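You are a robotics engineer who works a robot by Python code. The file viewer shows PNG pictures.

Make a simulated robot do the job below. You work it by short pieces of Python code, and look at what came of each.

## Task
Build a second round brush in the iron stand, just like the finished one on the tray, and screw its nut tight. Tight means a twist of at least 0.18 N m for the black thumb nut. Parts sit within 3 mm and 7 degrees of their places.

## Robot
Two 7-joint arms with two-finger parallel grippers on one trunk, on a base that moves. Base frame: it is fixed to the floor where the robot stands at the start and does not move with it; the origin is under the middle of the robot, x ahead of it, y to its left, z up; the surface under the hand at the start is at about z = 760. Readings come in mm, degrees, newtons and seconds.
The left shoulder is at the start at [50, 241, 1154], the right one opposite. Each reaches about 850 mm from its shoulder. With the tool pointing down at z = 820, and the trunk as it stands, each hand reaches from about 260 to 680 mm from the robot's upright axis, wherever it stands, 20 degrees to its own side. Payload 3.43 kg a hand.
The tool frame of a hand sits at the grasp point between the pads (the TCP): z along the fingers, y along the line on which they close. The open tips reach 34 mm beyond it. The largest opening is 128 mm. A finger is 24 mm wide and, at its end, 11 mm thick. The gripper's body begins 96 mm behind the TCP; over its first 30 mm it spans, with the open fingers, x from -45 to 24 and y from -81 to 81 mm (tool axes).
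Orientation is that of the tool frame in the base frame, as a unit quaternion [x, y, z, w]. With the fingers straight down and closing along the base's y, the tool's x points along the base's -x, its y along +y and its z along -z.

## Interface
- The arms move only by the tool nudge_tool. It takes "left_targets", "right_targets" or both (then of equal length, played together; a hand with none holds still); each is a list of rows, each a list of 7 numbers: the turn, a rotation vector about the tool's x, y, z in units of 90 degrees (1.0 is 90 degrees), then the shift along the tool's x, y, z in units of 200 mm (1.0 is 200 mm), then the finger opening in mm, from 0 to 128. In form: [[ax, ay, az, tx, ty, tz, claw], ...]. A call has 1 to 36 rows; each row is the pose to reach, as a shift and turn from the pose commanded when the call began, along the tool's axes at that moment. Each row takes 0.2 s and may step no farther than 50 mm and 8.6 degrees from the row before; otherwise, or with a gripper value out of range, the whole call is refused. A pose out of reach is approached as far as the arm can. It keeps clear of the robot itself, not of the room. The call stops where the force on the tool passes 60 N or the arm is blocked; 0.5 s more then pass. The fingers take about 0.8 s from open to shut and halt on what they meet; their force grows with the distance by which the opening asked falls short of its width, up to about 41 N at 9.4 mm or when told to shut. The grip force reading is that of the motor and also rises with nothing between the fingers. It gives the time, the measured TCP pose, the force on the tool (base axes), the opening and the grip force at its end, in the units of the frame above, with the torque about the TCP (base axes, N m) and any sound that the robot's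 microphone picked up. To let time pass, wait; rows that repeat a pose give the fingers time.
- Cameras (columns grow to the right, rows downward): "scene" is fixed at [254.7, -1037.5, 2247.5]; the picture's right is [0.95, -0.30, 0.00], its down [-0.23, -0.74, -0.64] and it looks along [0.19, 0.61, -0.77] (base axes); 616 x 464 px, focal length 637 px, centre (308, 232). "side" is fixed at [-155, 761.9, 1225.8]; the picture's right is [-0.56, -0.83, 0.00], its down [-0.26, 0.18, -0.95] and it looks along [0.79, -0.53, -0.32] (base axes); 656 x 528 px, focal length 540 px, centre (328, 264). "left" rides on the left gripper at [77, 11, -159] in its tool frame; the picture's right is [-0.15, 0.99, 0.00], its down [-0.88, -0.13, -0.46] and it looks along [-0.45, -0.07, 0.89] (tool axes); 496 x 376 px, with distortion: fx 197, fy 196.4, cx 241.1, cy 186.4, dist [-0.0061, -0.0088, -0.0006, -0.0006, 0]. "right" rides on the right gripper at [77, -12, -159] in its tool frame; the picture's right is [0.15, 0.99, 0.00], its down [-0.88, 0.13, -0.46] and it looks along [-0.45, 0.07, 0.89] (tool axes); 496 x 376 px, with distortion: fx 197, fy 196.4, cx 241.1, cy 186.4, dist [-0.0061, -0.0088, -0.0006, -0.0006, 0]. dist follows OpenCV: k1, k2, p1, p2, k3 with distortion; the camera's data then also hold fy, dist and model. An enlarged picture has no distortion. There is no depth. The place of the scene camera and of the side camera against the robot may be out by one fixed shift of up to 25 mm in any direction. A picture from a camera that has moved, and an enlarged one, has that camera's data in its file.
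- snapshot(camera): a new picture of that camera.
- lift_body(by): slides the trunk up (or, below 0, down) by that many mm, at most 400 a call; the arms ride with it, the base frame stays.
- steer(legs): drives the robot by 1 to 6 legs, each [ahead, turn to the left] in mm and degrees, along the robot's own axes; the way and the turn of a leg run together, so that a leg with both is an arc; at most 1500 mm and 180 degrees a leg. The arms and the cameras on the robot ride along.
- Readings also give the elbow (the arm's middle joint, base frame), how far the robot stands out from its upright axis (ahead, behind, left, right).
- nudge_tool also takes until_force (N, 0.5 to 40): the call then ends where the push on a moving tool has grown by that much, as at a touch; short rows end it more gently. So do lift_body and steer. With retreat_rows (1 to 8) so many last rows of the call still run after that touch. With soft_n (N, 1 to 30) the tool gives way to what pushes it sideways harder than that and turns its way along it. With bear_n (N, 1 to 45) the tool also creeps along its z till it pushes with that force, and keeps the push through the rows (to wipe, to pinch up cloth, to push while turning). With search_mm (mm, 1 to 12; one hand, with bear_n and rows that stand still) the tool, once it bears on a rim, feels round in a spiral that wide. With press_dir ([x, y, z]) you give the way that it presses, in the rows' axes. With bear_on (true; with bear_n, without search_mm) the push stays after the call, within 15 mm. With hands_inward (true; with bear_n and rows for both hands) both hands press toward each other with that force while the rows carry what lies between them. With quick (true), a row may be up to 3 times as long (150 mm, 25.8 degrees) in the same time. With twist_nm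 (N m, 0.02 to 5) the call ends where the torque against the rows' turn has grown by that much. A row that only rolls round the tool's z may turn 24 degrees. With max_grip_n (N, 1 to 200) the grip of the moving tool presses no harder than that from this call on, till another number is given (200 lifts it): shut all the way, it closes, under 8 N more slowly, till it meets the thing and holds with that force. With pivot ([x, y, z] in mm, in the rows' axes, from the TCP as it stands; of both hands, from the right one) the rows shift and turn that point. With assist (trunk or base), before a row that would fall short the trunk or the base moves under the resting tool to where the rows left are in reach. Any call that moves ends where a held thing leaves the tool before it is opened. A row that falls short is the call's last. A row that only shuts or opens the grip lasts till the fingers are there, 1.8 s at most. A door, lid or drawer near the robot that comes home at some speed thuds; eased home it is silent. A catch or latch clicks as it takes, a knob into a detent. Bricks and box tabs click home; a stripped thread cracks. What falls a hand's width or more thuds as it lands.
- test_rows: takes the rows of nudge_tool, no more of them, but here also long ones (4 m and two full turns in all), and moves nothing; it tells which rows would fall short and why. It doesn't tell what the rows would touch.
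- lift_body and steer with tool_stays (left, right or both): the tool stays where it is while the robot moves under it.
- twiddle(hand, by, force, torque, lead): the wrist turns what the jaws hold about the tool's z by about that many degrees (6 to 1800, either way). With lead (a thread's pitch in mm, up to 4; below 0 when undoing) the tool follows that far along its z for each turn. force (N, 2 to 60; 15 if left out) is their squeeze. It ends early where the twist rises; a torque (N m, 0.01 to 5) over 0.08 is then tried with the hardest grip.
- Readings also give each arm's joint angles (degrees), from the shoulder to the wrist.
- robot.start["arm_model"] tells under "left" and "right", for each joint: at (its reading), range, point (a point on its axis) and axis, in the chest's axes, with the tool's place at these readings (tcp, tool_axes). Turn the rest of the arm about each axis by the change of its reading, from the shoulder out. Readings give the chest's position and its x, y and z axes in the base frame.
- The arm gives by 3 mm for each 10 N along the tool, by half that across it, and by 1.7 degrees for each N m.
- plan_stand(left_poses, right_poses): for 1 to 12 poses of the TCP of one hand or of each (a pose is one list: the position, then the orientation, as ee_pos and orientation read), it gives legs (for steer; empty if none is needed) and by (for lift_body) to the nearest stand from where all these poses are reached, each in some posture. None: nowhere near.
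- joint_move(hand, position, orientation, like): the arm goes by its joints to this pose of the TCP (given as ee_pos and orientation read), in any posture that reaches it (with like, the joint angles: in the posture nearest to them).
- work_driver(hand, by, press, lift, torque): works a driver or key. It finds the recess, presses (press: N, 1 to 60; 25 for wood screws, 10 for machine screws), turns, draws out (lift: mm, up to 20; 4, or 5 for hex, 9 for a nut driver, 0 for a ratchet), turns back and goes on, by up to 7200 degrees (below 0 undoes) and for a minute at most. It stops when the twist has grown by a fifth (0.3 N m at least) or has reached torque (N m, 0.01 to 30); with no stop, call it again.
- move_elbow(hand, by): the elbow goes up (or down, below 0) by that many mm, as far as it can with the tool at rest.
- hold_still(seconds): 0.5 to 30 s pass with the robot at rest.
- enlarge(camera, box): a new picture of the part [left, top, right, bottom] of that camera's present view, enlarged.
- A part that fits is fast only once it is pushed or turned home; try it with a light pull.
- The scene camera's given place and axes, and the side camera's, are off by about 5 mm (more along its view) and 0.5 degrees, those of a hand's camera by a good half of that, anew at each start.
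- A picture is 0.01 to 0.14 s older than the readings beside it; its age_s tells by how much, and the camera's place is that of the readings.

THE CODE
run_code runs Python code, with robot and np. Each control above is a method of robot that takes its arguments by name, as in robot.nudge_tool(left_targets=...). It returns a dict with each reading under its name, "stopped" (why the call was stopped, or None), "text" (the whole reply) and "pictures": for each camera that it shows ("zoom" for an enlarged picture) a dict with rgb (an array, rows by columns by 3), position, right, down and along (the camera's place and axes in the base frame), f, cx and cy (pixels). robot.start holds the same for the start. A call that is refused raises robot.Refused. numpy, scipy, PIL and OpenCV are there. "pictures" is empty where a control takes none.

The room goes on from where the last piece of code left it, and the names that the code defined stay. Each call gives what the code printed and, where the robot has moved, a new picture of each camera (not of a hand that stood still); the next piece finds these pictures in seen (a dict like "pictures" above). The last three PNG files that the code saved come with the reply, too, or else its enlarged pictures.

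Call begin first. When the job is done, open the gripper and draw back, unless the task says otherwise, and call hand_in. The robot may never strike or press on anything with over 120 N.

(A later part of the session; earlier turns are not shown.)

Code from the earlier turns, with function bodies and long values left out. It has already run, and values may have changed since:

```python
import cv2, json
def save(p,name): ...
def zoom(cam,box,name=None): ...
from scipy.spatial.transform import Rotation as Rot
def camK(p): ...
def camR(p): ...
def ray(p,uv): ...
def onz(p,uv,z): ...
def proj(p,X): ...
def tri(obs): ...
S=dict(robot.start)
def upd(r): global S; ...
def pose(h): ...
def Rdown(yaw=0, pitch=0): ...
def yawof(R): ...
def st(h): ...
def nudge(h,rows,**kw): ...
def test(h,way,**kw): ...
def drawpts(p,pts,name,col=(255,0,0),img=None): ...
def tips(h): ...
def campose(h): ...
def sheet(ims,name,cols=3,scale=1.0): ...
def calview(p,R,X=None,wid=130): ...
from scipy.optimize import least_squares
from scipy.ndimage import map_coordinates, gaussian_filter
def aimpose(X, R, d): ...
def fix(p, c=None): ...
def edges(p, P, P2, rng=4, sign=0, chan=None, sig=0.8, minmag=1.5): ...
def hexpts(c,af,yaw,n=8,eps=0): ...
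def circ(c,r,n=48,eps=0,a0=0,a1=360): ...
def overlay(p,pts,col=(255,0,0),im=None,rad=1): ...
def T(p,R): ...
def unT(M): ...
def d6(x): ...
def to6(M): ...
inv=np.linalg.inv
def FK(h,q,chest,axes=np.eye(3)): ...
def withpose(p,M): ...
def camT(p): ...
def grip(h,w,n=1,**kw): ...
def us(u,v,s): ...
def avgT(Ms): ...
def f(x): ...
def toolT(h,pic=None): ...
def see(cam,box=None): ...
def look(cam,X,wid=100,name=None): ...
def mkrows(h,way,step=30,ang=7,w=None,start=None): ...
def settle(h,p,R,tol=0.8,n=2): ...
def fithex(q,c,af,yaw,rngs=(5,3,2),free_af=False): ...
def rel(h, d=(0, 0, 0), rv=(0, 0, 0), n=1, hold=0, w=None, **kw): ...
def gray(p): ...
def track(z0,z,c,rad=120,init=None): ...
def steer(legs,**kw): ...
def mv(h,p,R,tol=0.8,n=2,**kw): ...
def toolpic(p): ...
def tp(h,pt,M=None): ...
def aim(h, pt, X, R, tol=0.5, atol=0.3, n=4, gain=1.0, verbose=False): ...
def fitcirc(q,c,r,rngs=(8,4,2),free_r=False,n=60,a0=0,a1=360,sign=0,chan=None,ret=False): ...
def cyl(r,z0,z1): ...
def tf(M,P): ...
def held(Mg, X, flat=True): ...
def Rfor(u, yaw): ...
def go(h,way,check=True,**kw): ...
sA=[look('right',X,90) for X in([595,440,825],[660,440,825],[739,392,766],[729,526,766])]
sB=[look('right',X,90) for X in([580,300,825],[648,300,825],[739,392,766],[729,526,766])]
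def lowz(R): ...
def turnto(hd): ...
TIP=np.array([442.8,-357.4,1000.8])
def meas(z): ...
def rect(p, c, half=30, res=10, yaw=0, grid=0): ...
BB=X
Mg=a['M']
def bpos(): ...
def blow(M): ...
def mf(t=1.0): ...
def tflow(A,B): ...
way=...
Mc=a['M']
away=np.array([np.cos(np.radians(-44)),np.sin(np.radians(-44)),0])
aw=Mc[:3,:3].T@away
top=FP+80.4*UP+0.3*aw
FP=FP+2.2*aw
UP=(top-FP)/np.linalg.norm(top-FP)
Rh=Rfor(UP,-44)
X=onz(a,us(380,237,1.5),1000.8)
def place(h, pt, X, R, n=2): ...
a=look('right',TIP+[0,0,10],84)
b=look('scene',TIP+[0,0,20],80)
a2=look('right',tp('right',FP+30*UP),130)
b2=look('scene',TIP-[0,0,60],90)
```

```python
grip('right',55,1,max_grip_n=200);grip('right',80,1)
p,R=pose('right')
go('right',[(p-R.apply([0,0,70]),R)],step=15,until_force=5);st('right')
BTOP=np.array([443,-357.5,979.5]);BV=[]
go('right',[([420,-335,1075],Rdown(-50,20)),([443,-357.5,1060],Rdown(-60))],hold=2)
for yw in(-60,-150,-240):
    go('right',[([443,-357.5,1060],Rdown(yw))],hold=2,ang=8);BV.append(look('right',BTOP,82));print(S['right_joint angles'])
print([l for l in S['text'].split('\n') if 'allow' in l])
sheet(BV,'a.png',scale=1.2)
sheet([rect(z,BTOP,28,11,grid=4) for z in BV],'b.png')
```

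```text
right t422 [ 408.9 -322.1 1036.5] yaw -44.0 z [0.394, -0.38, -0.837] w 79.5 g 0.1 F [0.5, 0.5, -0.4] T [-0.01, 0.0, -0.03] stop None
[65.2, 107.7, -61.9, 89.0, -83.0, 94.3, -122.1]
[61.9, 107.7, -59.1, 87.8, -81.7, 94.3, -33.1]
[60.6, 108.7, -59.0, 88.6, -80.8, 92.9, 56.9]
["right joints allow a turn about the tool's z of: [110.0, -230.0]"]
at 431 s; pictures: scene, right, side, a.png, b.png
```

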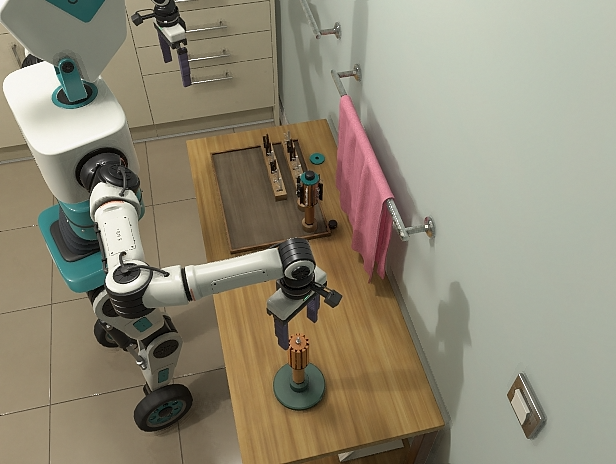

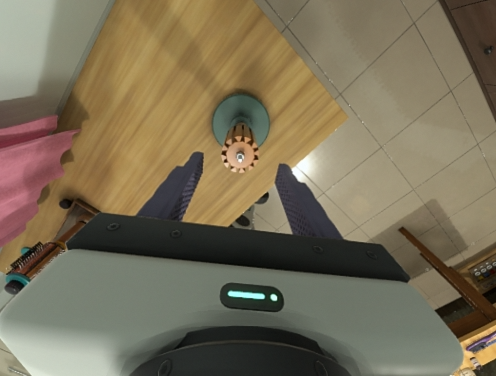

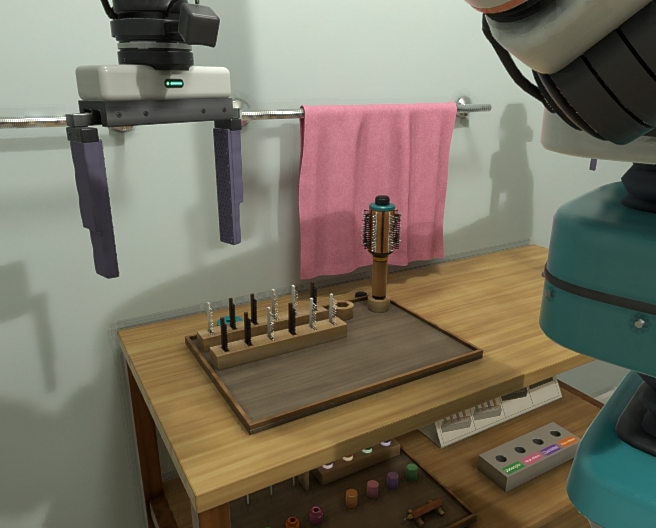

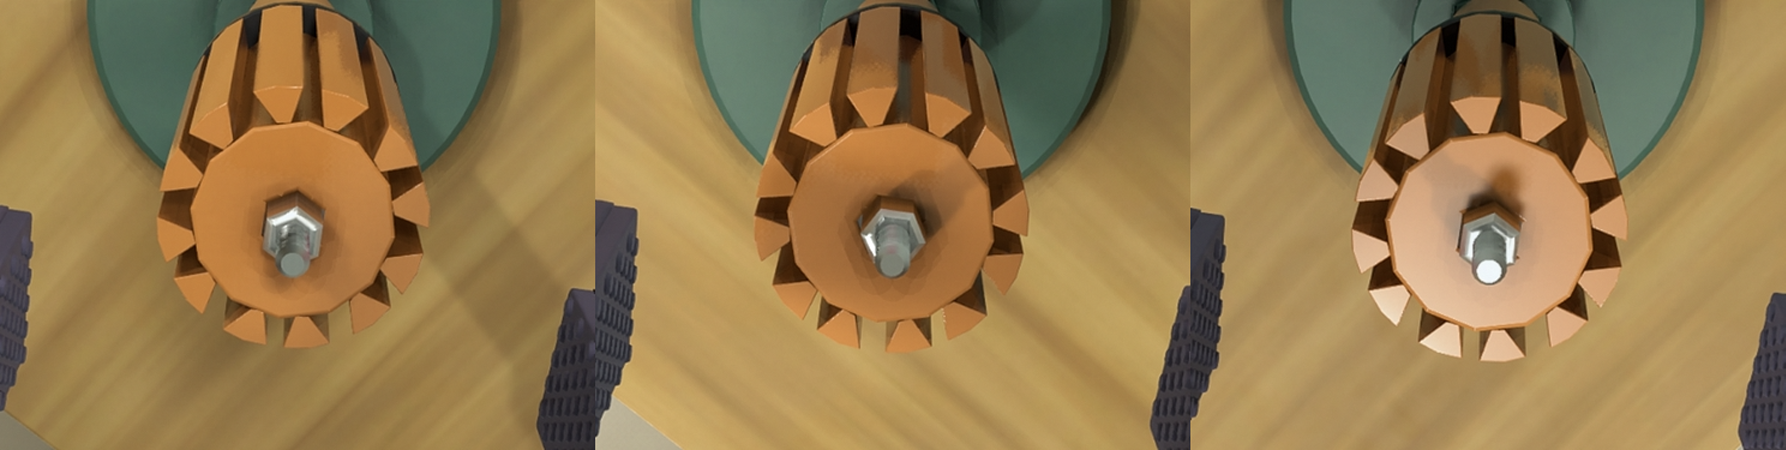

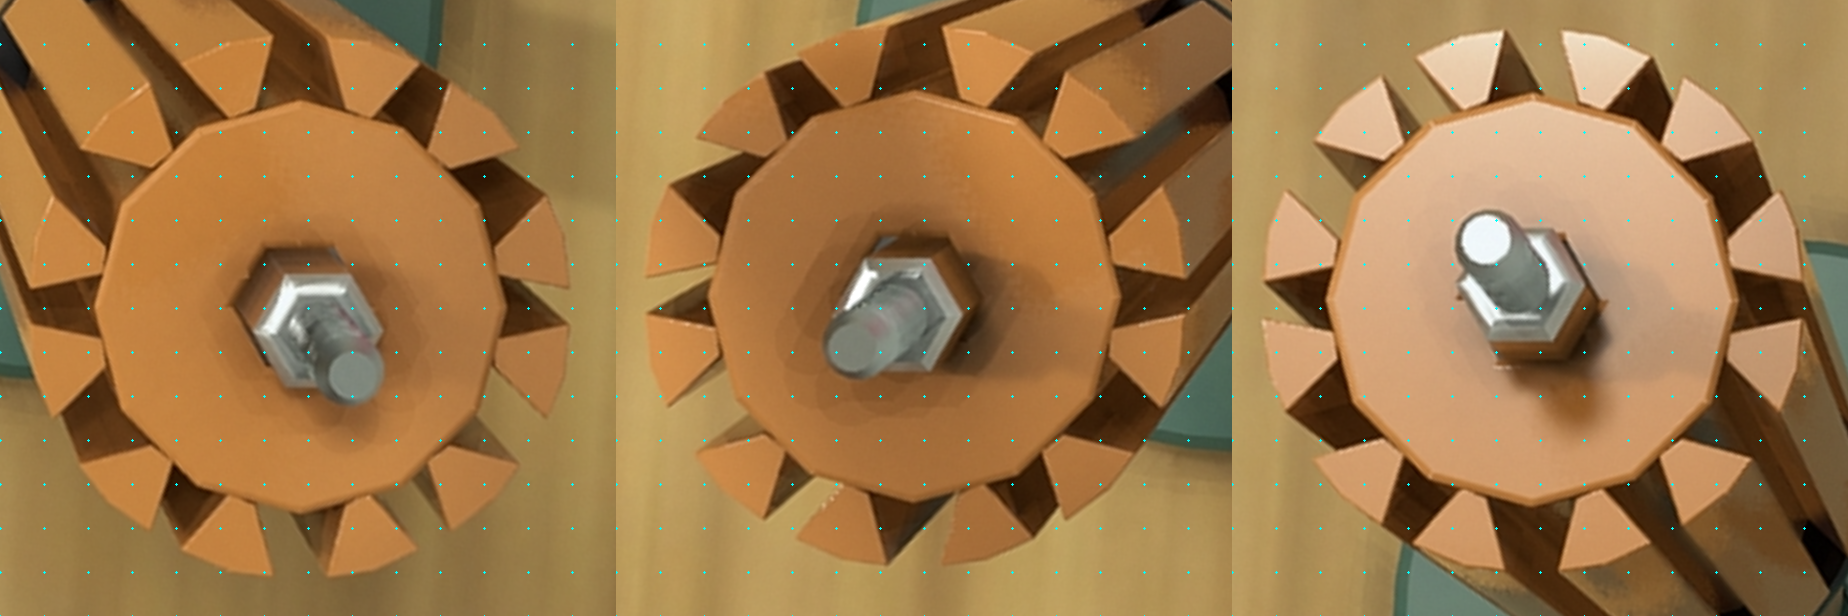

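```python
BP=np.array([24.4,1.9,18.25,3.4, 24.4,2.68,17.8,4.3, 18.6])  # narrow: mouth r,half, back r,half ; wide: same ; core vertex
def barrel_pts(bp=None,eps=0):
    bp=BP if bp is None else bp;out=[];sl=[]
    s=np.array([0.2,0.4,0.6,0.8])+eps;s2=np.array([0.25,0.6])+eps
    for k in range(12):
        rm,hm,rb,hb=bp[4*(k%2):4*(k%2)+4];a=np.radians(30*k);Rz=np.array([[np.cos(a),-np.sin(a)],[np.sin(a),np.cos(a)]])
        cv=np.array([bp[8],0]);cp=np.array([bp[8]-hb*np.tan(np.radians(15)),hb]);cm=cp*[1,-1]
        # every segment runs with the solid on its left
        for A,B,ss in[((rm,-hm),(rb,-hb),s),((rb,hb),(rm,hm),s),(cm,cv,1-s2[::-1]+2*eps),(cv,cp,s2)]:
            A=np.array(A);B=np.array(B);P=(A+(B-A)*ss[:,None])@Rz.T;out.append(P);sl+=[k]*len(P)
    P=np.concatenate(out);return np.c_[P,np.zeros(len(P))],np.array(sl)
def place_pts(P,x):
    a=np.radians(x[3]);Rz=np.array([[np.cos(a),-np.sin(a),0],[np.sin(a),np.cos(a),0],[0,0,1]]);return P@Rz.T+x[:3]
def fingermask(p,extra=None):
    H,Wd=p['rgb'].shape[:2];m=np.zeros((H,Wd),np.uint8);w=p['w']/2;pt=toolpic(p)
    for s in(-1,1):
        P=[[x,s*y,z] for x in(-13,13) for y,z in((w-1,35),(w+12,35),(w-1,-60),(w+19,-60),(w+18,2))]
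        cv2.fillConvexPoly(m,cv2.convexHull(proj(pt,P).astype(np.int32)),1)
    if extra is not None: cv2.fillConvexPoly(m,cv2.convexHull(proj(pt,extra).astype(np.int32)),1)
    return cv2.dilate(m,np.ones((5,5),np.uint8))
def visible(p,P,mask):
    uv=np.round(proj(p,P)).astype(int);H,Wd=mask.shape
    ins=(uv[:,0]>=0)&(uv[:,0]<Wd)&(uv[:,1]>=0)&(uv[:,1]<H)
    return ins&(mask[np.clip(uv[:,1],0,H-1),np.clip(uv[:,0],0,Wd-1)]==0)
RCH=[1.0,-0.55,-0.15]
def fitbarrel(p,x0,mask=None,search=3.0,zsig=0.5,ret=False):
    P,sl=barrel_pts();P2,_=barrel_pts(eps=0.02);x=np.array(x0,float)
    mask=fingermask(p) if mask is None else mask
    if search:
        g=cv2.GaussianBlur(p['rgb'].astype(np.float32)@np.array(RCH,np.float32),(0,0),1.0)
        vis=visible(p,place_pts(P,x),mask);a=proj(p,place_pts(P,x))[vis];t=proj(p,place_pts(P2,x))[vis]-a;t/=np.linalg.norm(t,axis=1)[:,None];n=np.c_[t[:,1],-t[:,0]]
        J=np.array([proj(p,x[:3]+d)[0]-proj(p,x[:3])[0] for d in([1,0,0],[0,1,0])])
        gs=np.arange(-search,search+.01,0.2);D=np.array([(i,j) for i in gs for j in gs]);sh=D@J
        f=lambda q:map_coordinates(g,[q[...,1],q[...,0]],order=1,mode='nearest')
        q=a[None]+sh[:,None];scr=np.clip(f(q+1.5*n)-f(q-1.5*n),-15,15).mean(1);x[:2]+=D[scr.argmax()]
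    for rng in(2.5,1.5,1.5):
        m,n,ok,mag=edges(p,place_pts(P,x),place_pts(P2,x),rng=rng,sign=1,chan=RCH,minmag=2.0);ok&=visible(p,place_pts(P,x),mask)
        s=least_squares(lambda y:np.r_[((proj(p,place_pts(P,y))-m)*n).sum(1)[ok],(y[2]-x0[2])/zsig*0.4],x,loss='cauchy',f_scale=0.4);x=s.x
    info=(int(ok.sum()),round(float(np.median(np.abs(s.fun))),2))
    return (x,info,(m,n,ok)) if ret else (x,info)
FB=[fitbarrel(z,np.r_[BTOP,0],ret=True) for z in BV];print([(f[0],f[1]) for f in FB])
def f(y):
    P,_=barrel_pts(y[:9]);return np.r_[np.concatenate([((proj(z,place_pts(P,np.r_[y[9+3*i:11+3*i],979.5,y[11+3*i]]))-fb[2][0])*fb[2][1]).sum(1)[fb[2][2]] for i,(z,fb) in enumerate(zip(BV,FB))]),(y[[0,2,4,6]]-BP[[0,2,4,6]])*100]
s=least_squares(f,np.r_[BP,np.concatenate([fb[0][[0,1,3]] for fb in FB])],loss='cauchy',f_scale=0.4);print(s.x,np.median(np.abs(s.fun)));BP=s.x[:9].copy()
FB=[fitbarrel(z,np.r_[BTOP,0],zsig=5) for z in BV];print(FB)
sheet([overlay(z,place_pts(barrel_pts()[0],f[0]),rad=0.8) for z,f in zip(BV,FB)],'a.png',scale=1.25)
```

```text
[(array([ 441.9 , -356.89,  981.32,    0.82]), (105, 0.27)), (array([ 442.64, -356.  ,  981.42,    0.58]), (114, 0.35)), (array([ 442.86, -357.49,  982.34,    0.73]), (98, 0.21))]
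[  24.4     1.72   18.25    2.98   24.4     2.52   17.8     4.23   18.78  442.26 -357.37    0.23  442.13 -356.38    0.02  442.31 -356.75    0.04] 0.12561490048062188
[(array([ 442.42, -357.56,  978.71,    0.02]), (144, 0.24)), (array([ 441.97, -356.49,  978.93,   -0.19]), (144, 0.24)), (array([ 442.32, -356.78,  979.64,   -0.08]), (144, 0.22))]
at 431 s; pictures: a.png
```

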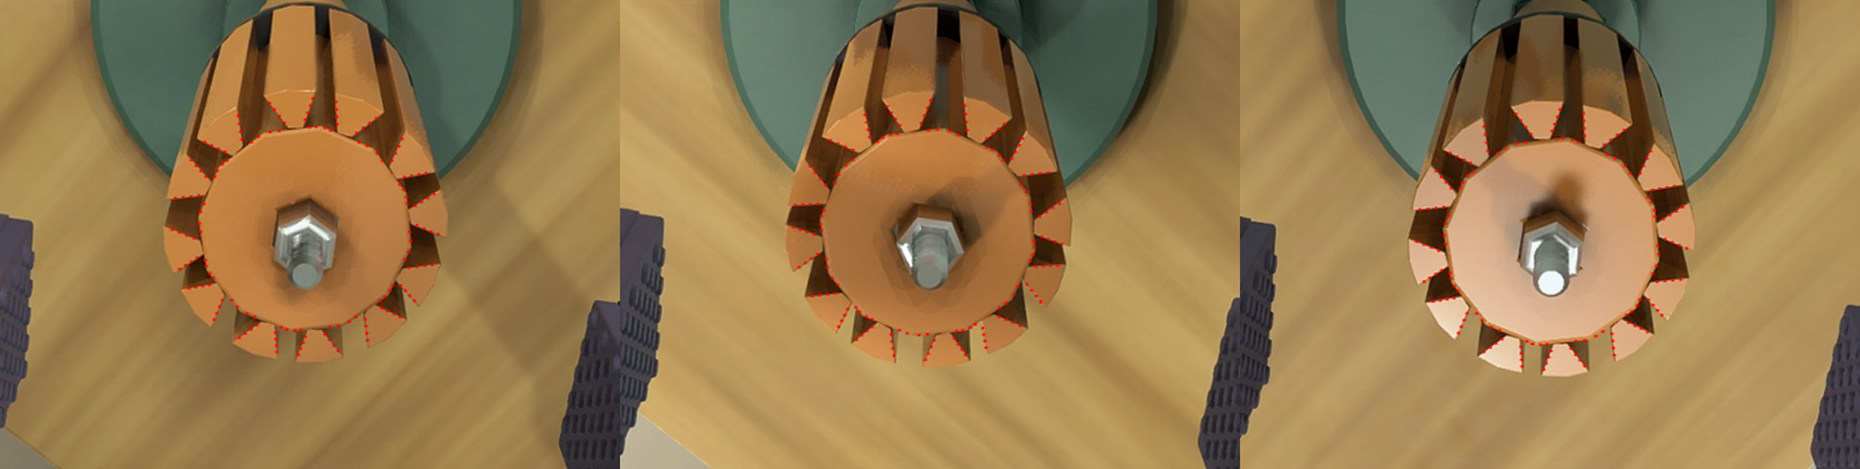

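```python
BX=np.array([442.3,-356.9,979.3,0.0])
L_=[('W',sB[0],(105,250)),('W',sB[0],(377,308)),('B',sB[0],(641,367)),('W',None,None),('B',sA[0],(263,245)),('B',sA[0],(527,305)),
    ('B',sB[1],(108,281)),('W',sB[1],(338,328)),('W',sB[1],(562,372)),('B',sA[1],(16,250)),('B',sA[1],(238,298)),('W',sA[1],(458,341))]
STR=[[c,None if p is None else onz(p,us(*uv,1.4),847)] for c,p,uv in L_];STR[3][1]=(STR[2][1]+STR[4][1])/2
for i,s_ in enumerate(STR): print(i,s_)
def transit(yaw_rel=-65,z=1112):
    bx,by,hd=S['robot x, y, heading'];q=Rot.from_euler('z',hd,degrees=True).apply([385,-345,0])
    return (np.array([bx+q[0],by+q[1],z]),Rdown(hd+yaw_rel))
def goyaw(h,p,yaw_to,yaw_from,**kw):
    # go to p with the wrist unwinding from yaw_from to yaw_to (no short cut through the roll limit)
    p0=pose(h)[0];n=max(1,int(np.ceil(abs(yaw_to-yaw_from)/100)))
    return go(h,[(p0+(np.array(p)-p0)*i/n,Rdown(yaw_from+(yaw_to-yaw_from)*i/n)) for i in range(1,n+1)],**kw)
rel('right',(0,0,50),n=3)
hd=S['robot x, y, heading'][2];goyaw('right',transit()[0],hd-65,-240,ang=8,w=18)
turnto(80);steer([[-100,0]]);st('right');print(S['right_joint angles'])
X=STR[5][1]
go('right',[(np.array([X[0],X[1],960]),Rdown(-3.5)),(np.array([X[0]+2.7,X[1],892]),Rdown(-3.5))],hold=3);st('right');print(S['right_joint angles'])
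a=look('right',X,82);save(a,'a.png');sheet([rect(a,X,12,25,grid=2)],'b.png')
```

```text
0 ['W', array([576.34, 266.09, 847.  ])]
1 ['W', array([578.74, 305.63, 847.  ])]
2 ['B', array([581.56, 345.59, 847.  ])]
3 ['W', array([584.02, 385.3 , 847.  ])]
4 ['B', array([586.48, 425.01, 847.  ])]
5 ['B', array([589.31, 464.81, 847.  ])]
6 ['B', array([645.06, 261.26, 847.  ])]
7 ['W', array([648.36, 300.75, 847.  ])]
8 ['W', array([651.33, 340.55, 847.  ])]
9 ['B', array([652.97, 381.55, 847.  ])]
10 ['B', array([656.54, 420.25, 847.  ])]
11 ['W', array([659.25, 459.78, 847.  ])]
Traceback (most recent call last):
  File "code70", line 15, in <module>
    hd=S['robot x, y, heading'][2];goyaw('right',transit()[0],hd-65,-240,ang=8,w=18)
                                   ~~~~~^^^^^^^^^^^^^^^^^^^^^^^^^^^^^^^^^^^^^^^^^^^^
  File "code70", line 13, in goyaw
    return go(h,[(p0+(np.array(p)-p0)*i/n,Rdown(yaw_from+(yaw_to-yaw_from)*i/n)) for i in range(1,n+1)],**kw)
  File "code37", line 8, in go
    if 'every row is in reach' not in t: raise RuntimeError(t)
                                         ^^^^^^^^^^^^^^^^^^^^^
RuntimeError: right hand would fall short: row 2 (row 2: joint 2, 7 at its end (1 is at the shoulder); short by 50.0 mm and 79.0 degrees; another posture of the arm reaches the last pose; with assist the robot looks for a place from which the rows are in reach)
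at 431 s; pictures: scene, right, side
```

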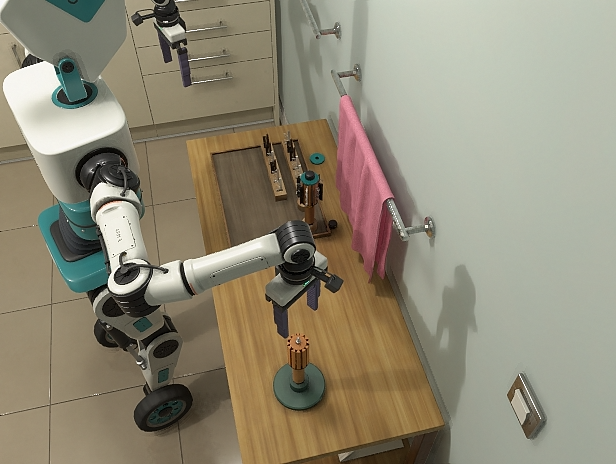

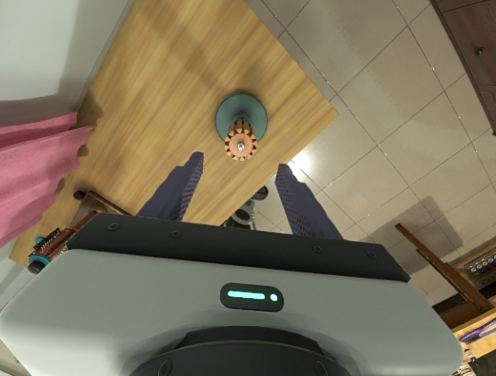

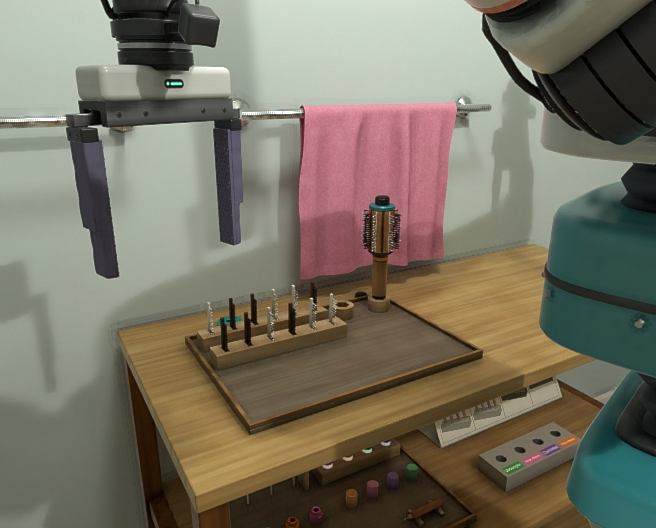

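```python
def curyaw():
    # unwrapped yaw of the right tool, from the roll joint
    y=yawof(pose('right')[1]);q7=S['right_joint angles'][6];est=S['robot x, y, heading'][2]-165-q7
    return y+360*np.round((est-y)/360)
def goyaw(h,p,yaw_to,**kw):
    y0=curyaw();p0=pose(h)[0];n=max(1,int(np.ceil(abs(yaw_to-y0)/150)));hold=kw.pop('hold',0)
    for i in range(1,n+1): r=go(h,[(p0+(np.array(p)-p0)*i/n,Rdown(y0+(yaw_to-y0)*i/n))],ang=8,hold=hold if i==n else 0,**kw)
    return r
print(curyaw())
hd=S['robot x, y, heading'][2];goyaw('right',transit()[0],hd-65,w=18)
turnto(80);steer([[-100,0]]);st('right');print(S['right_joint angles'])
X=STR[5][1]
go('right',[(np.array([X[0],X[1],960]),Rdown(-3.5)),(np.array([X[0]+2.7,X[1],892]),Rdown(-3.5))],hold=3);st('right');print(S['right_joint angles'])
a=look('right',X,82);save(a,'a.png');sheet([rect(a,X,12,25,grid=2)],'b.png')
```

```text
-239.84576610668674
base [26.5, 203.3, 82.6] None [466.0, 280.0, 559.0, 592.0]
base [13.1, 106.3, 82.7] None [465.0, 280.0, 559.0, 592.0]
right t442 [ 404.4  446.5 1113.8] yaw 17.4 z [-0.008, -0.001, -1.0] w 17.9 g 0.1 F [-0.2, -0.1, -0.1] T [0.05, -0.05, -0.04] stop None
[80.7, 67.9, -54.9, 111.8, -82.5, 115.6, -69.9]
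right t445 [592.2 464.8 890.9] yaw -3.1 z [-0.002, -0.002, -1.0] w 17.9 g 0.0 F [0.0, 0.3, 0.7] T [0.01, 0.05, -0.02] stop None
[58.2, 75.8, -68.2, 82.0, -96.0, 80.0, -88.7]
at 445 s; pictures: scene, right, left, side, a.png, b.png
```

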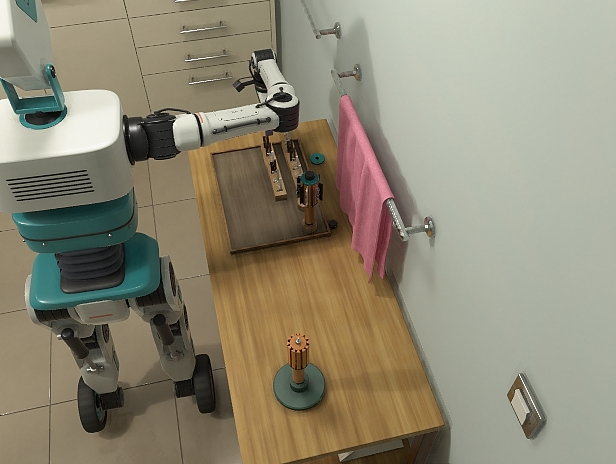

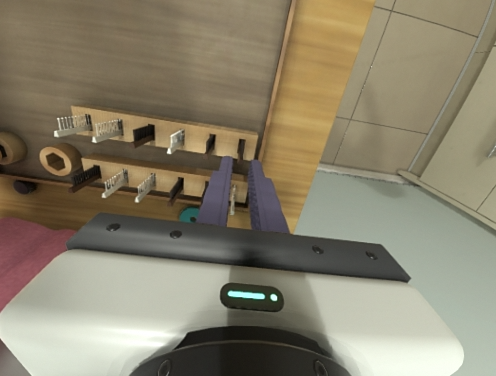

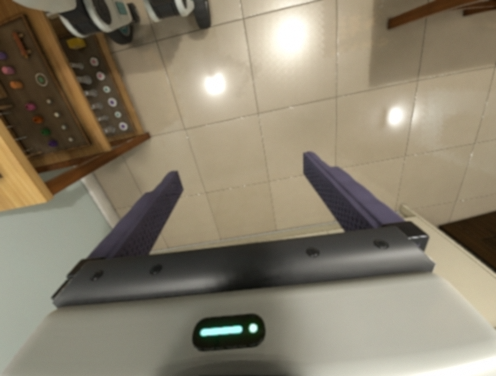

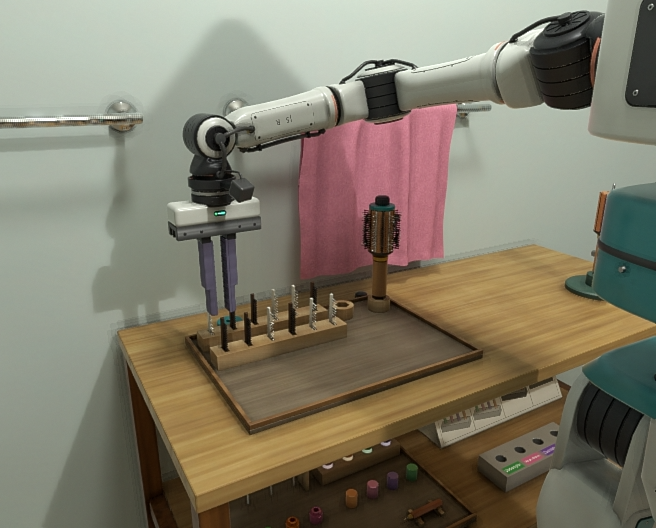

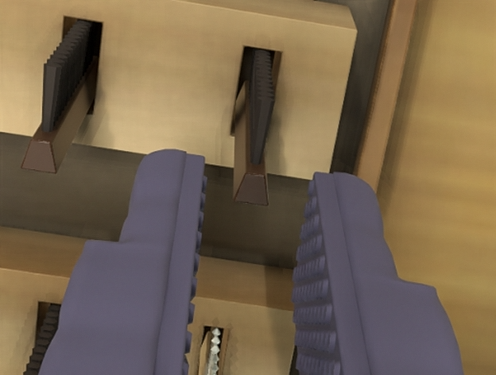

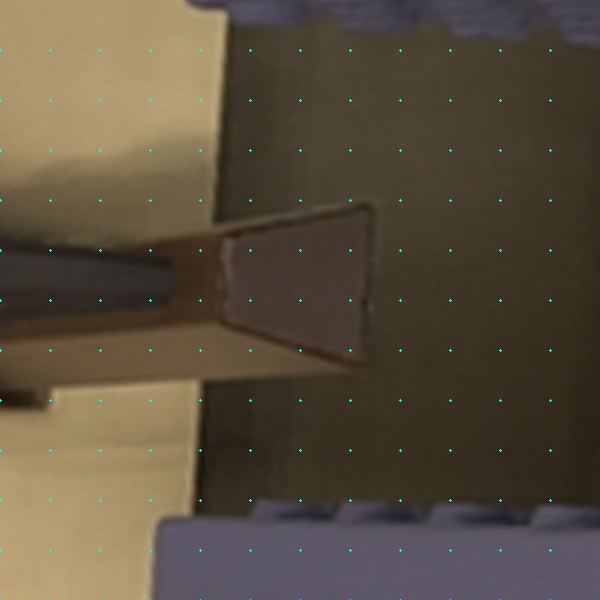

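```python
Rk=Rdown(-3.2);Xb=np.array([X[0]+2.76,X[1]+0.56,847.])
go('right',[(np.array([Xb[0],Xb[1],866]),Rk)],step=6,until_force=3,hold=3);st('right')
a0=look('right',Xb-[0,0,25],82)
grip('right',0,1,max_grip_n=20);st('right')
a1=look('right',Xb-[0,0,25],82);Mg=a1['M']
rel('right',(0,0,36),n=12,until_force=4);st('right')
if not S['stopped']: rel('right',(0,0,60),n=4,hold=3)
SBX=[200,120,282,182]
a2=see('right',SBX);s=look('side',tp('right',[0,0,70]),100);st('right')
sheet([a0,a1,a2,s],'a.png',cols=2,scale=1.3)
```

```text
right t447 [592.3 465.9 868.2] yaw -3.1 z [-0.002, -0.002, -1.0] w 17.9 g 0.1 F [-0.1, 0.2, -0.5] T [0.02, -0.01, 0.0] stop None
right t448 [592.3 465.9 868.3] yaw -3.7 z [-0.004, -0.002, -1.0] w 5.4 g 40.0 F [0.2, -0.3, 0.3] T [-0.03, 0.01, 0.06] stop None
right t451 [590.  465.6 901.3] yaw -3.7 z [-0.004, -0.002, -1.0] w 5.6 g 22.0 F [-0.2, -0.1, 0.0] T [-0.02, 0.05, -0.02] stop None
right t452 [590.6 465.4 960.9] yaw -3.7 z [-0.004, -0.002, -1.0] w 5.6 g 21.6 F [-0.1, -0.2, 0.3] T [0.0, -0.02, -0.01] stop None
at 452 s; pictures: scene, right, side, a.png
```

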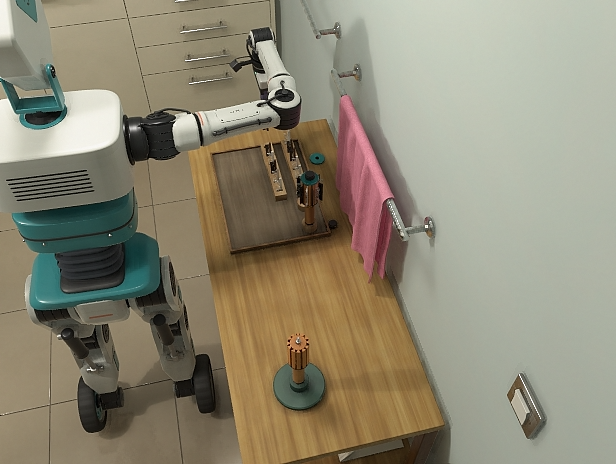

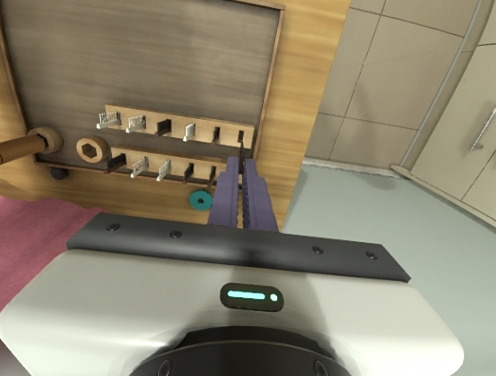

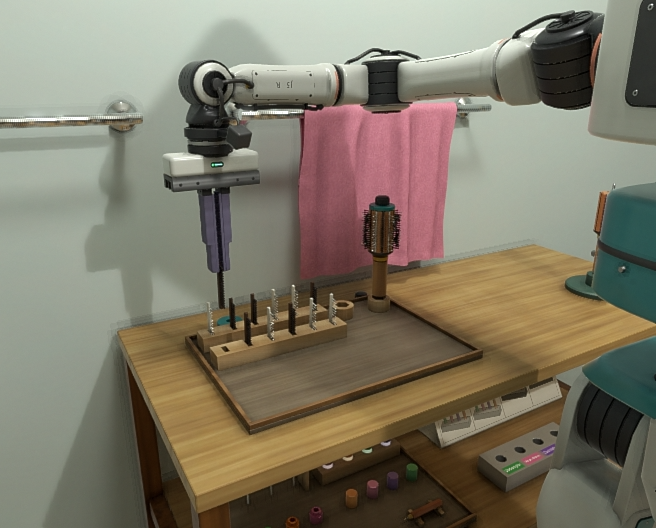

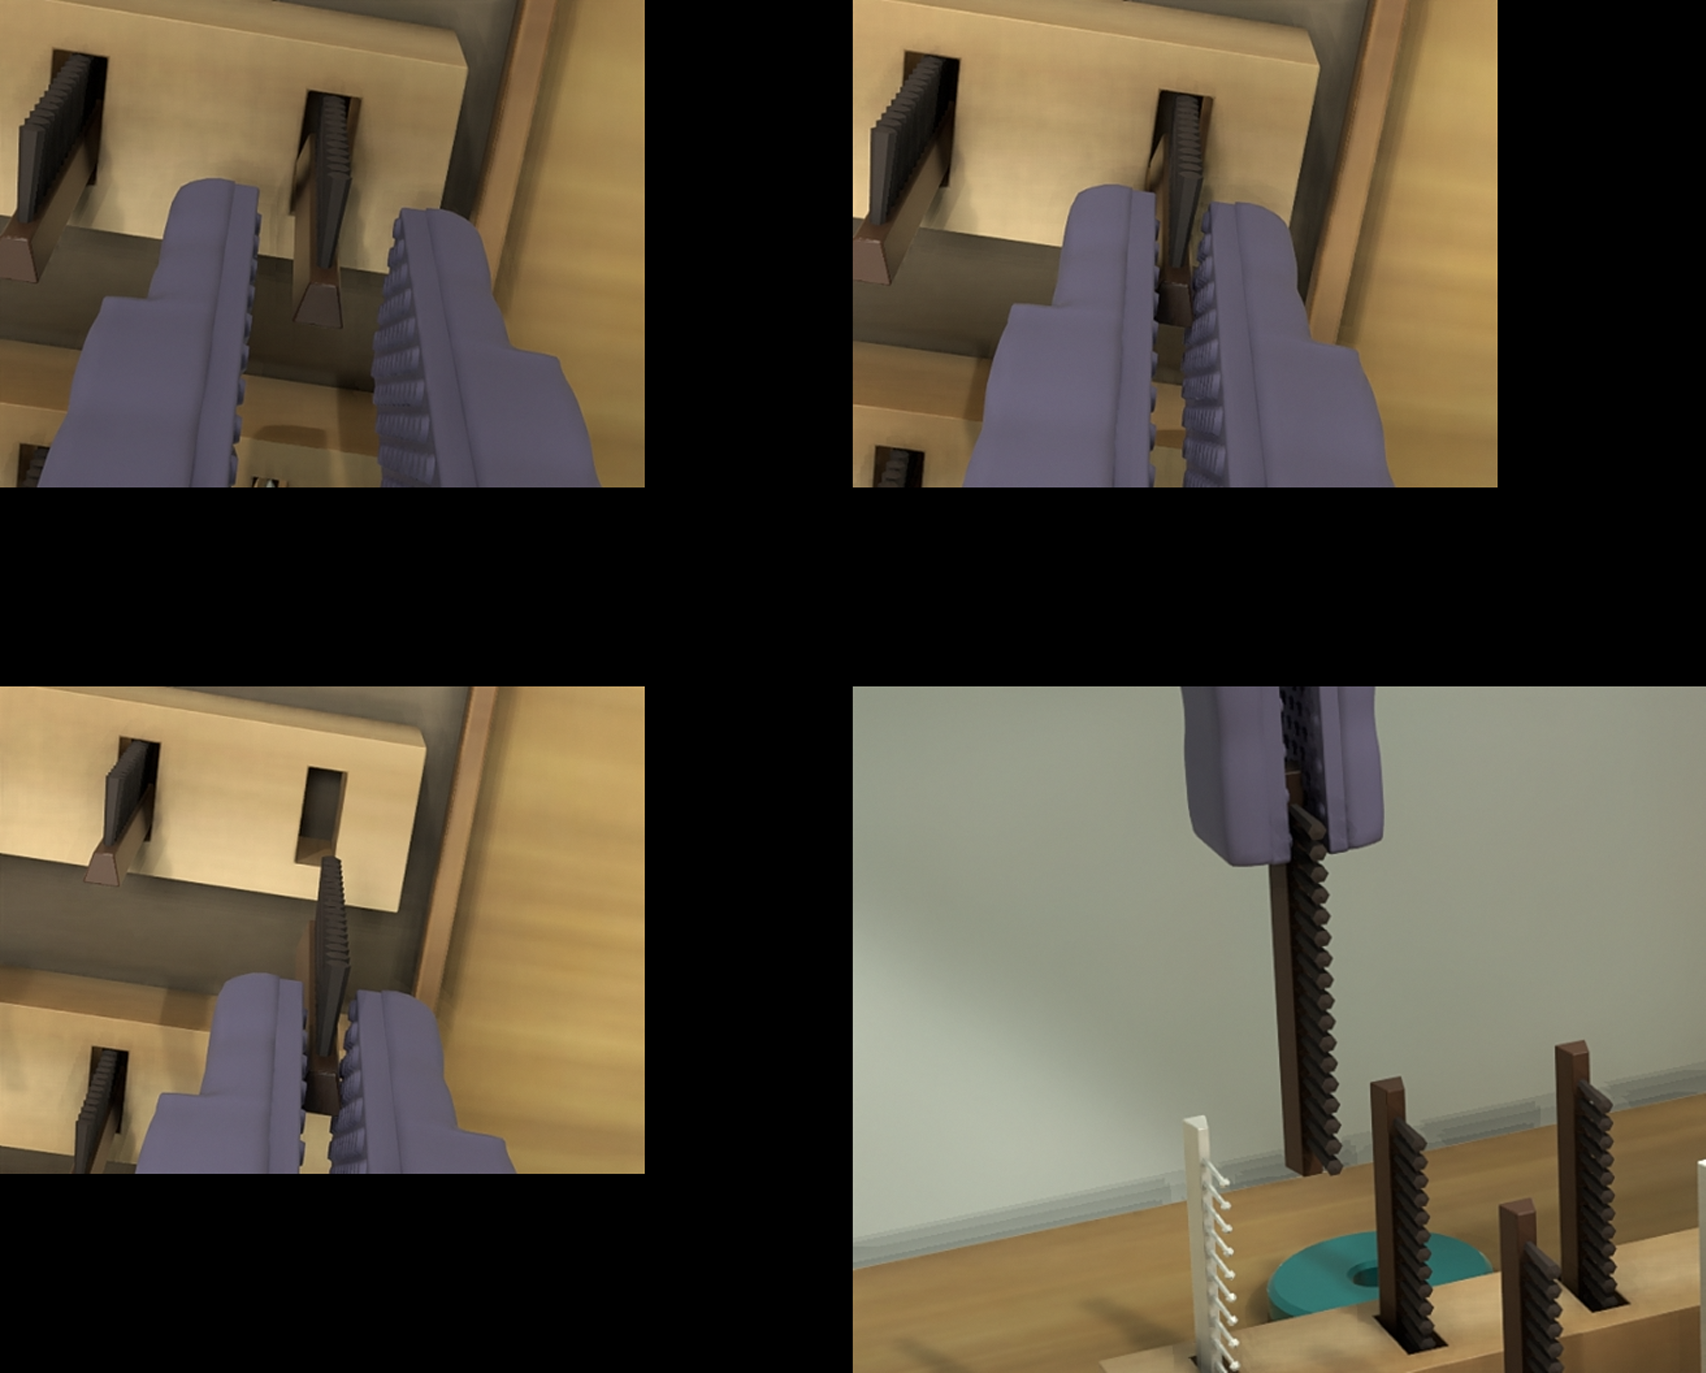

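```python
def transit(yaw_rel=-65,z=1115):
    bx,by,hd=S['robot x, y, heading'];q=Rot.from_euler('z',hd,degrees=True).apply([420,-395,0])
    return (np.array([bx+q[0],by+q[1],z]),Rdown(hd+yaw_rel))
go('right',[transit(-80)],step=35);print(S['right_joint angles']);turnto(10);st('right')
a3=see('right',SBX)
DIM={'B':(3.25,1.8,5.9),'W':(2.25,1.15,5.9)}
def strip_pts(col,x):
    # x: bottom back centre (3), yaw, top back centre x,y ; tool frame. returns bottom and top corners (back-left, front-left, front-right, back-right)
    hb,hf,d=DIM[col];a=np.radians(x[3]);Rz=np.array([[np.cos(a),-np.sin(a)],[np.sin(a),np.cos(a)]])
    Q=np.array([[0,-hb],[d,-hf],[d,hf],[0,hb]])@Rz.T
    return np.c_[Q+x[:2],np.full(4,x[2])],np.c_[Q+x[4:6],np.full(4,x[2]-80)]
top=(inv(Mg)@np.r_[Xb,1])[:3];print(top)
def crop(p,box,s):
    q=dict(p);l,t,r,b=box;q['rgb']=cv2.resize(p['rgb'][t:b,l:r],None,fx=s,fy=s,interpolation=cv2.INTER_CUBIC)
    q['f']=p['f']*s;q.pop('fy',None);q['cx']=(p['cx']-l+0.5)*s-0.5;q['cy']=(p['cy']-t+0.5)*s-0.5;return q
xs=np.array([top[0],0,top[2]+80,0,top[0],0]);Bq,Tq=strip_pts('B',xs)
c3=crop(toolpic(a3),(200,110,300,345),4);c2=crop(toolpic(a2),(200,110,300,345),4)
sheet([c2,c3,overlay(c3,np.r_[Bq,Tq],rad=2.5)],'a.png')
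```

```text
[83.9, 69.0, -59.8, 102.1, -87.3, 114.4, -66.9]
base [14.9, 103.1, 9.0] None [485.0, 280.0, 559.0, 591.0]
right t458 [ 486.2 -218.7 1114.6] yaw -71.3 z [0.002, -0.004, -1.0] w 5.6 g 21.3 F [-0.5, -0.3, 0.1] T [-0.02, -0.02, 0.01] stop None
[-0.43 -0.1  20.65]
at 458 s; pictures: scene, right, left, side, a.png
```

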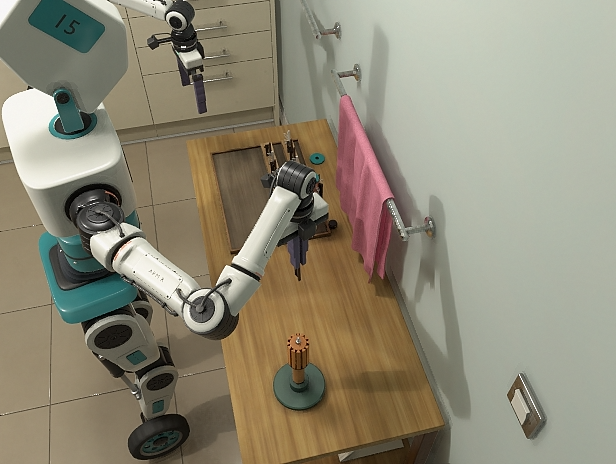

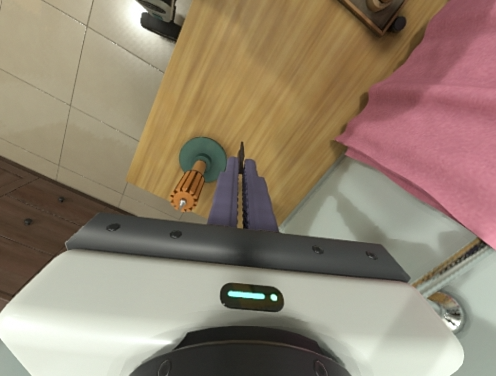

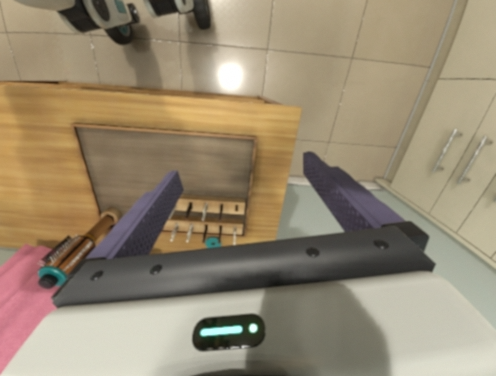

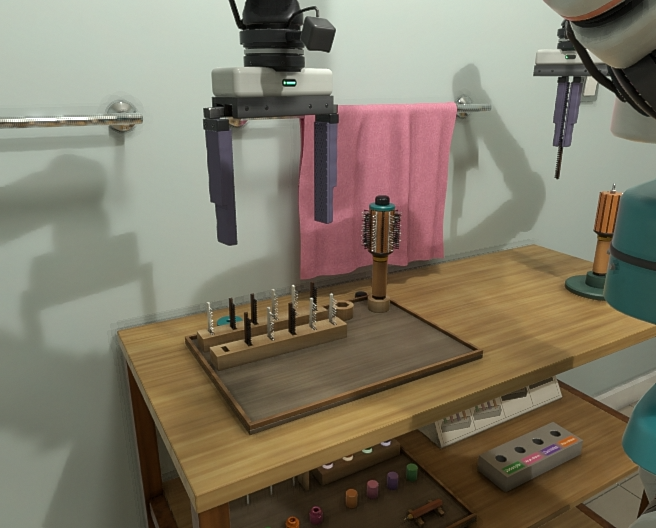

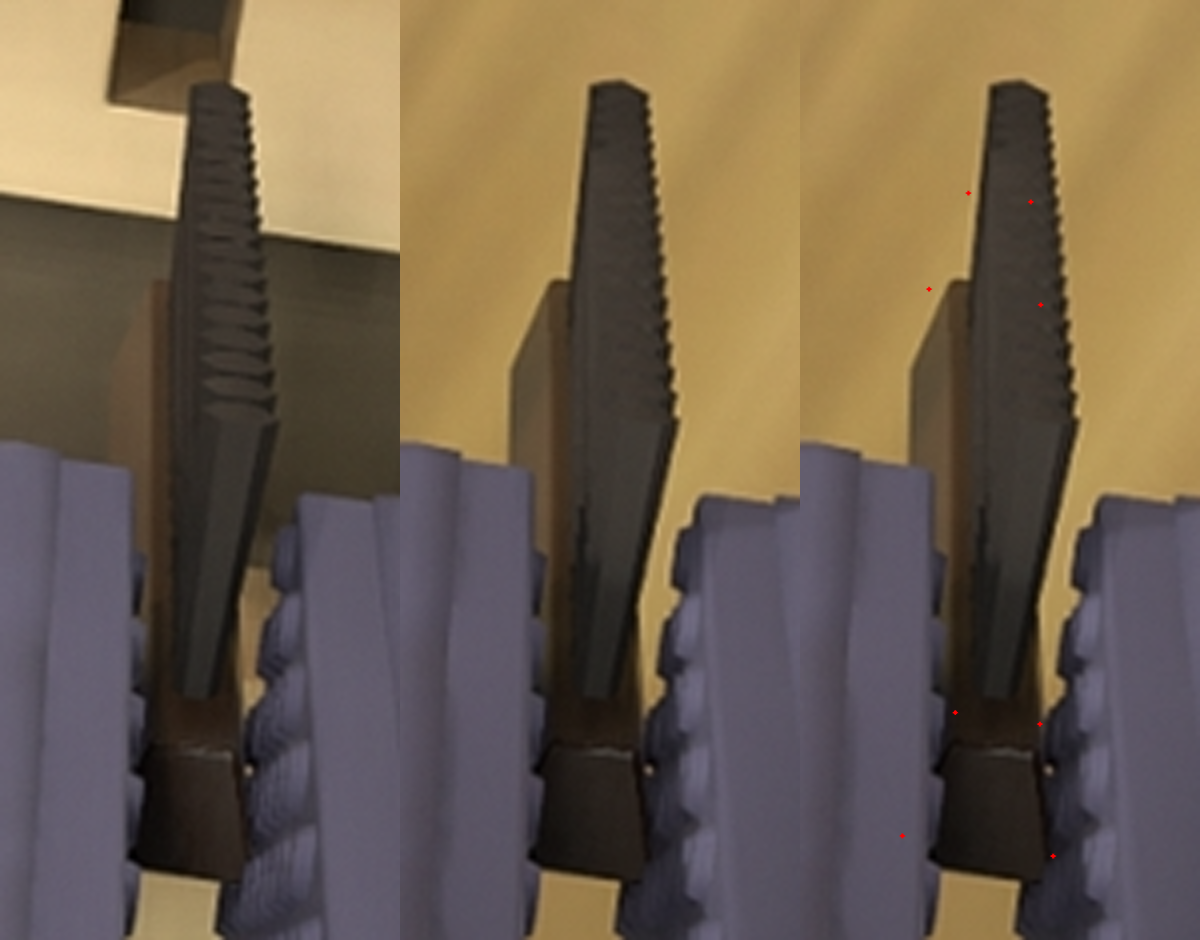

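```python
s=look('side',tp('right',[0,0,60]),90);c=look('scene',tp('right',[0,0,60]),70)
M=toolT('right')
F=[[x,y,z] for x in(-12,12) for y in(-2.8,2.8,13.8) for z in(34,)]
sheet([overlay(s,tf(M,np.r_[Bq,Tq,F])),overlay(c,tf(M,np.r_[Bq,Tq,F]))],'a.png',scale=1.5)
```

```text
at 458 s; pictures: a.png
```

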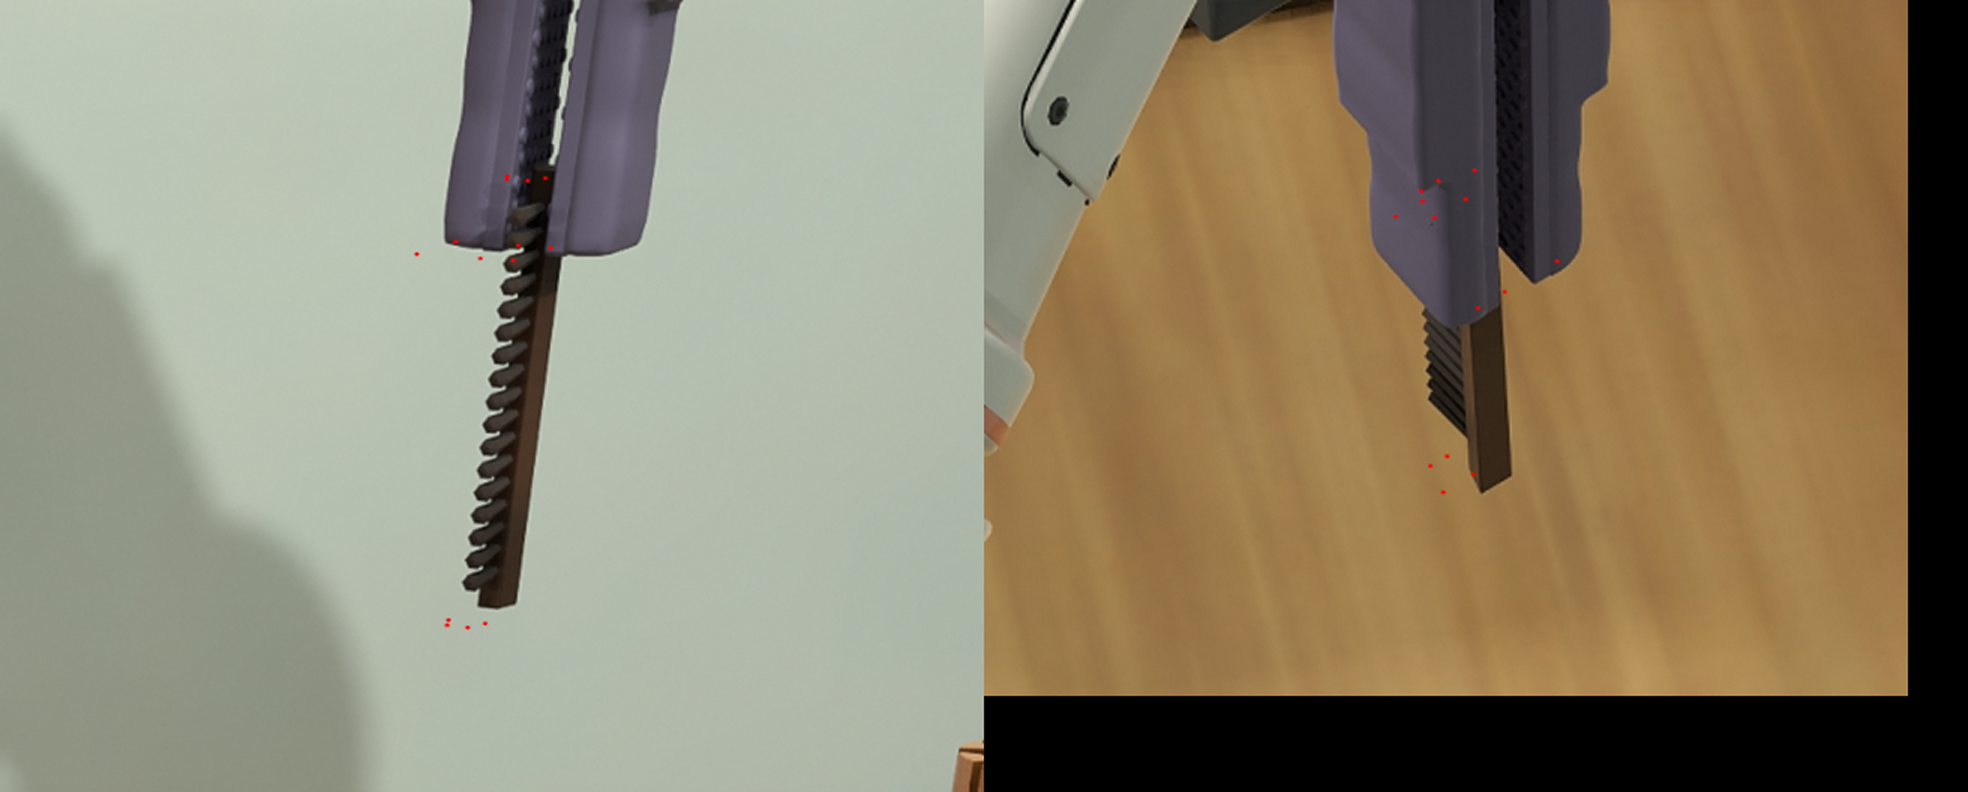

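```python
for z_,pts in[(98.5,[(111,372),(152,281)]),(20,[(130,860),(242,881),(148,744),(240,752)])]:
    print([onz(c3,uv,z_).round(2).tolist() for uv in pts])
print('bottom bristle tip',onz(c3,(219,88),95),'top bristle tip',onz(c3,(243,418),29),'root',onz(c3,(196,698),29))
# was it like this in the rack, before and after the grip?
box=(205,60,305,295)
sheet([crop(toolpic(a0),(200,50,300,285),4),crop(toolpic(a1),(200,50,300,285),4)],'a.png')
print(proj(toolpic(a0),[[0,0,34]]),proj(toolpic(a1),[[0,0,34]]),proj(toolpic(a3),[[0,0,34]]))
for p_ in(a0,a1):
    q=crop(p_,(200,50,300,285),4)
print(onz(a0,us(318,327,1.3),847),onz(a1,us(1172-853,324,1.3),847),Xb,Mg[:3,3])
print('slot',[onz(a2,us(u,v-686,1.3),791.5).round(1).tolist() for u,v in[(308,767),(347,771),(296,861),(335,866)]])
```

```text
[[-4.82, -3.64, 98.5], [0.85, -2.05, 98.5]]
[[-1.1, -1.94, 20.0], [-1.38, 2.93, 20.0], [4.26, -1.91, 20.0], [4.46, 1.97, 20.0]]
bottom bristle tip [13.26 -0.01 95.  ] top bristle tip [16.03  0.44 29.  ] root [ 3.1   0.28 29.  ]
[[244.68 210.98]] [[244.68 210.98]] [[244.68 289.58]]
[593.65 465.83 847.  ] [593.3  465.79 847.  ] [592.07 465.37 847.  ] [591.71 465.54 867.65]
slot [[576.9, 461.6, 791.5], [577.1, 469.9, 791.5], [597.3, 460.5, 791.5], [597.7, 469.1, 791.5]]
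at 458 s; pictures: a.png
```

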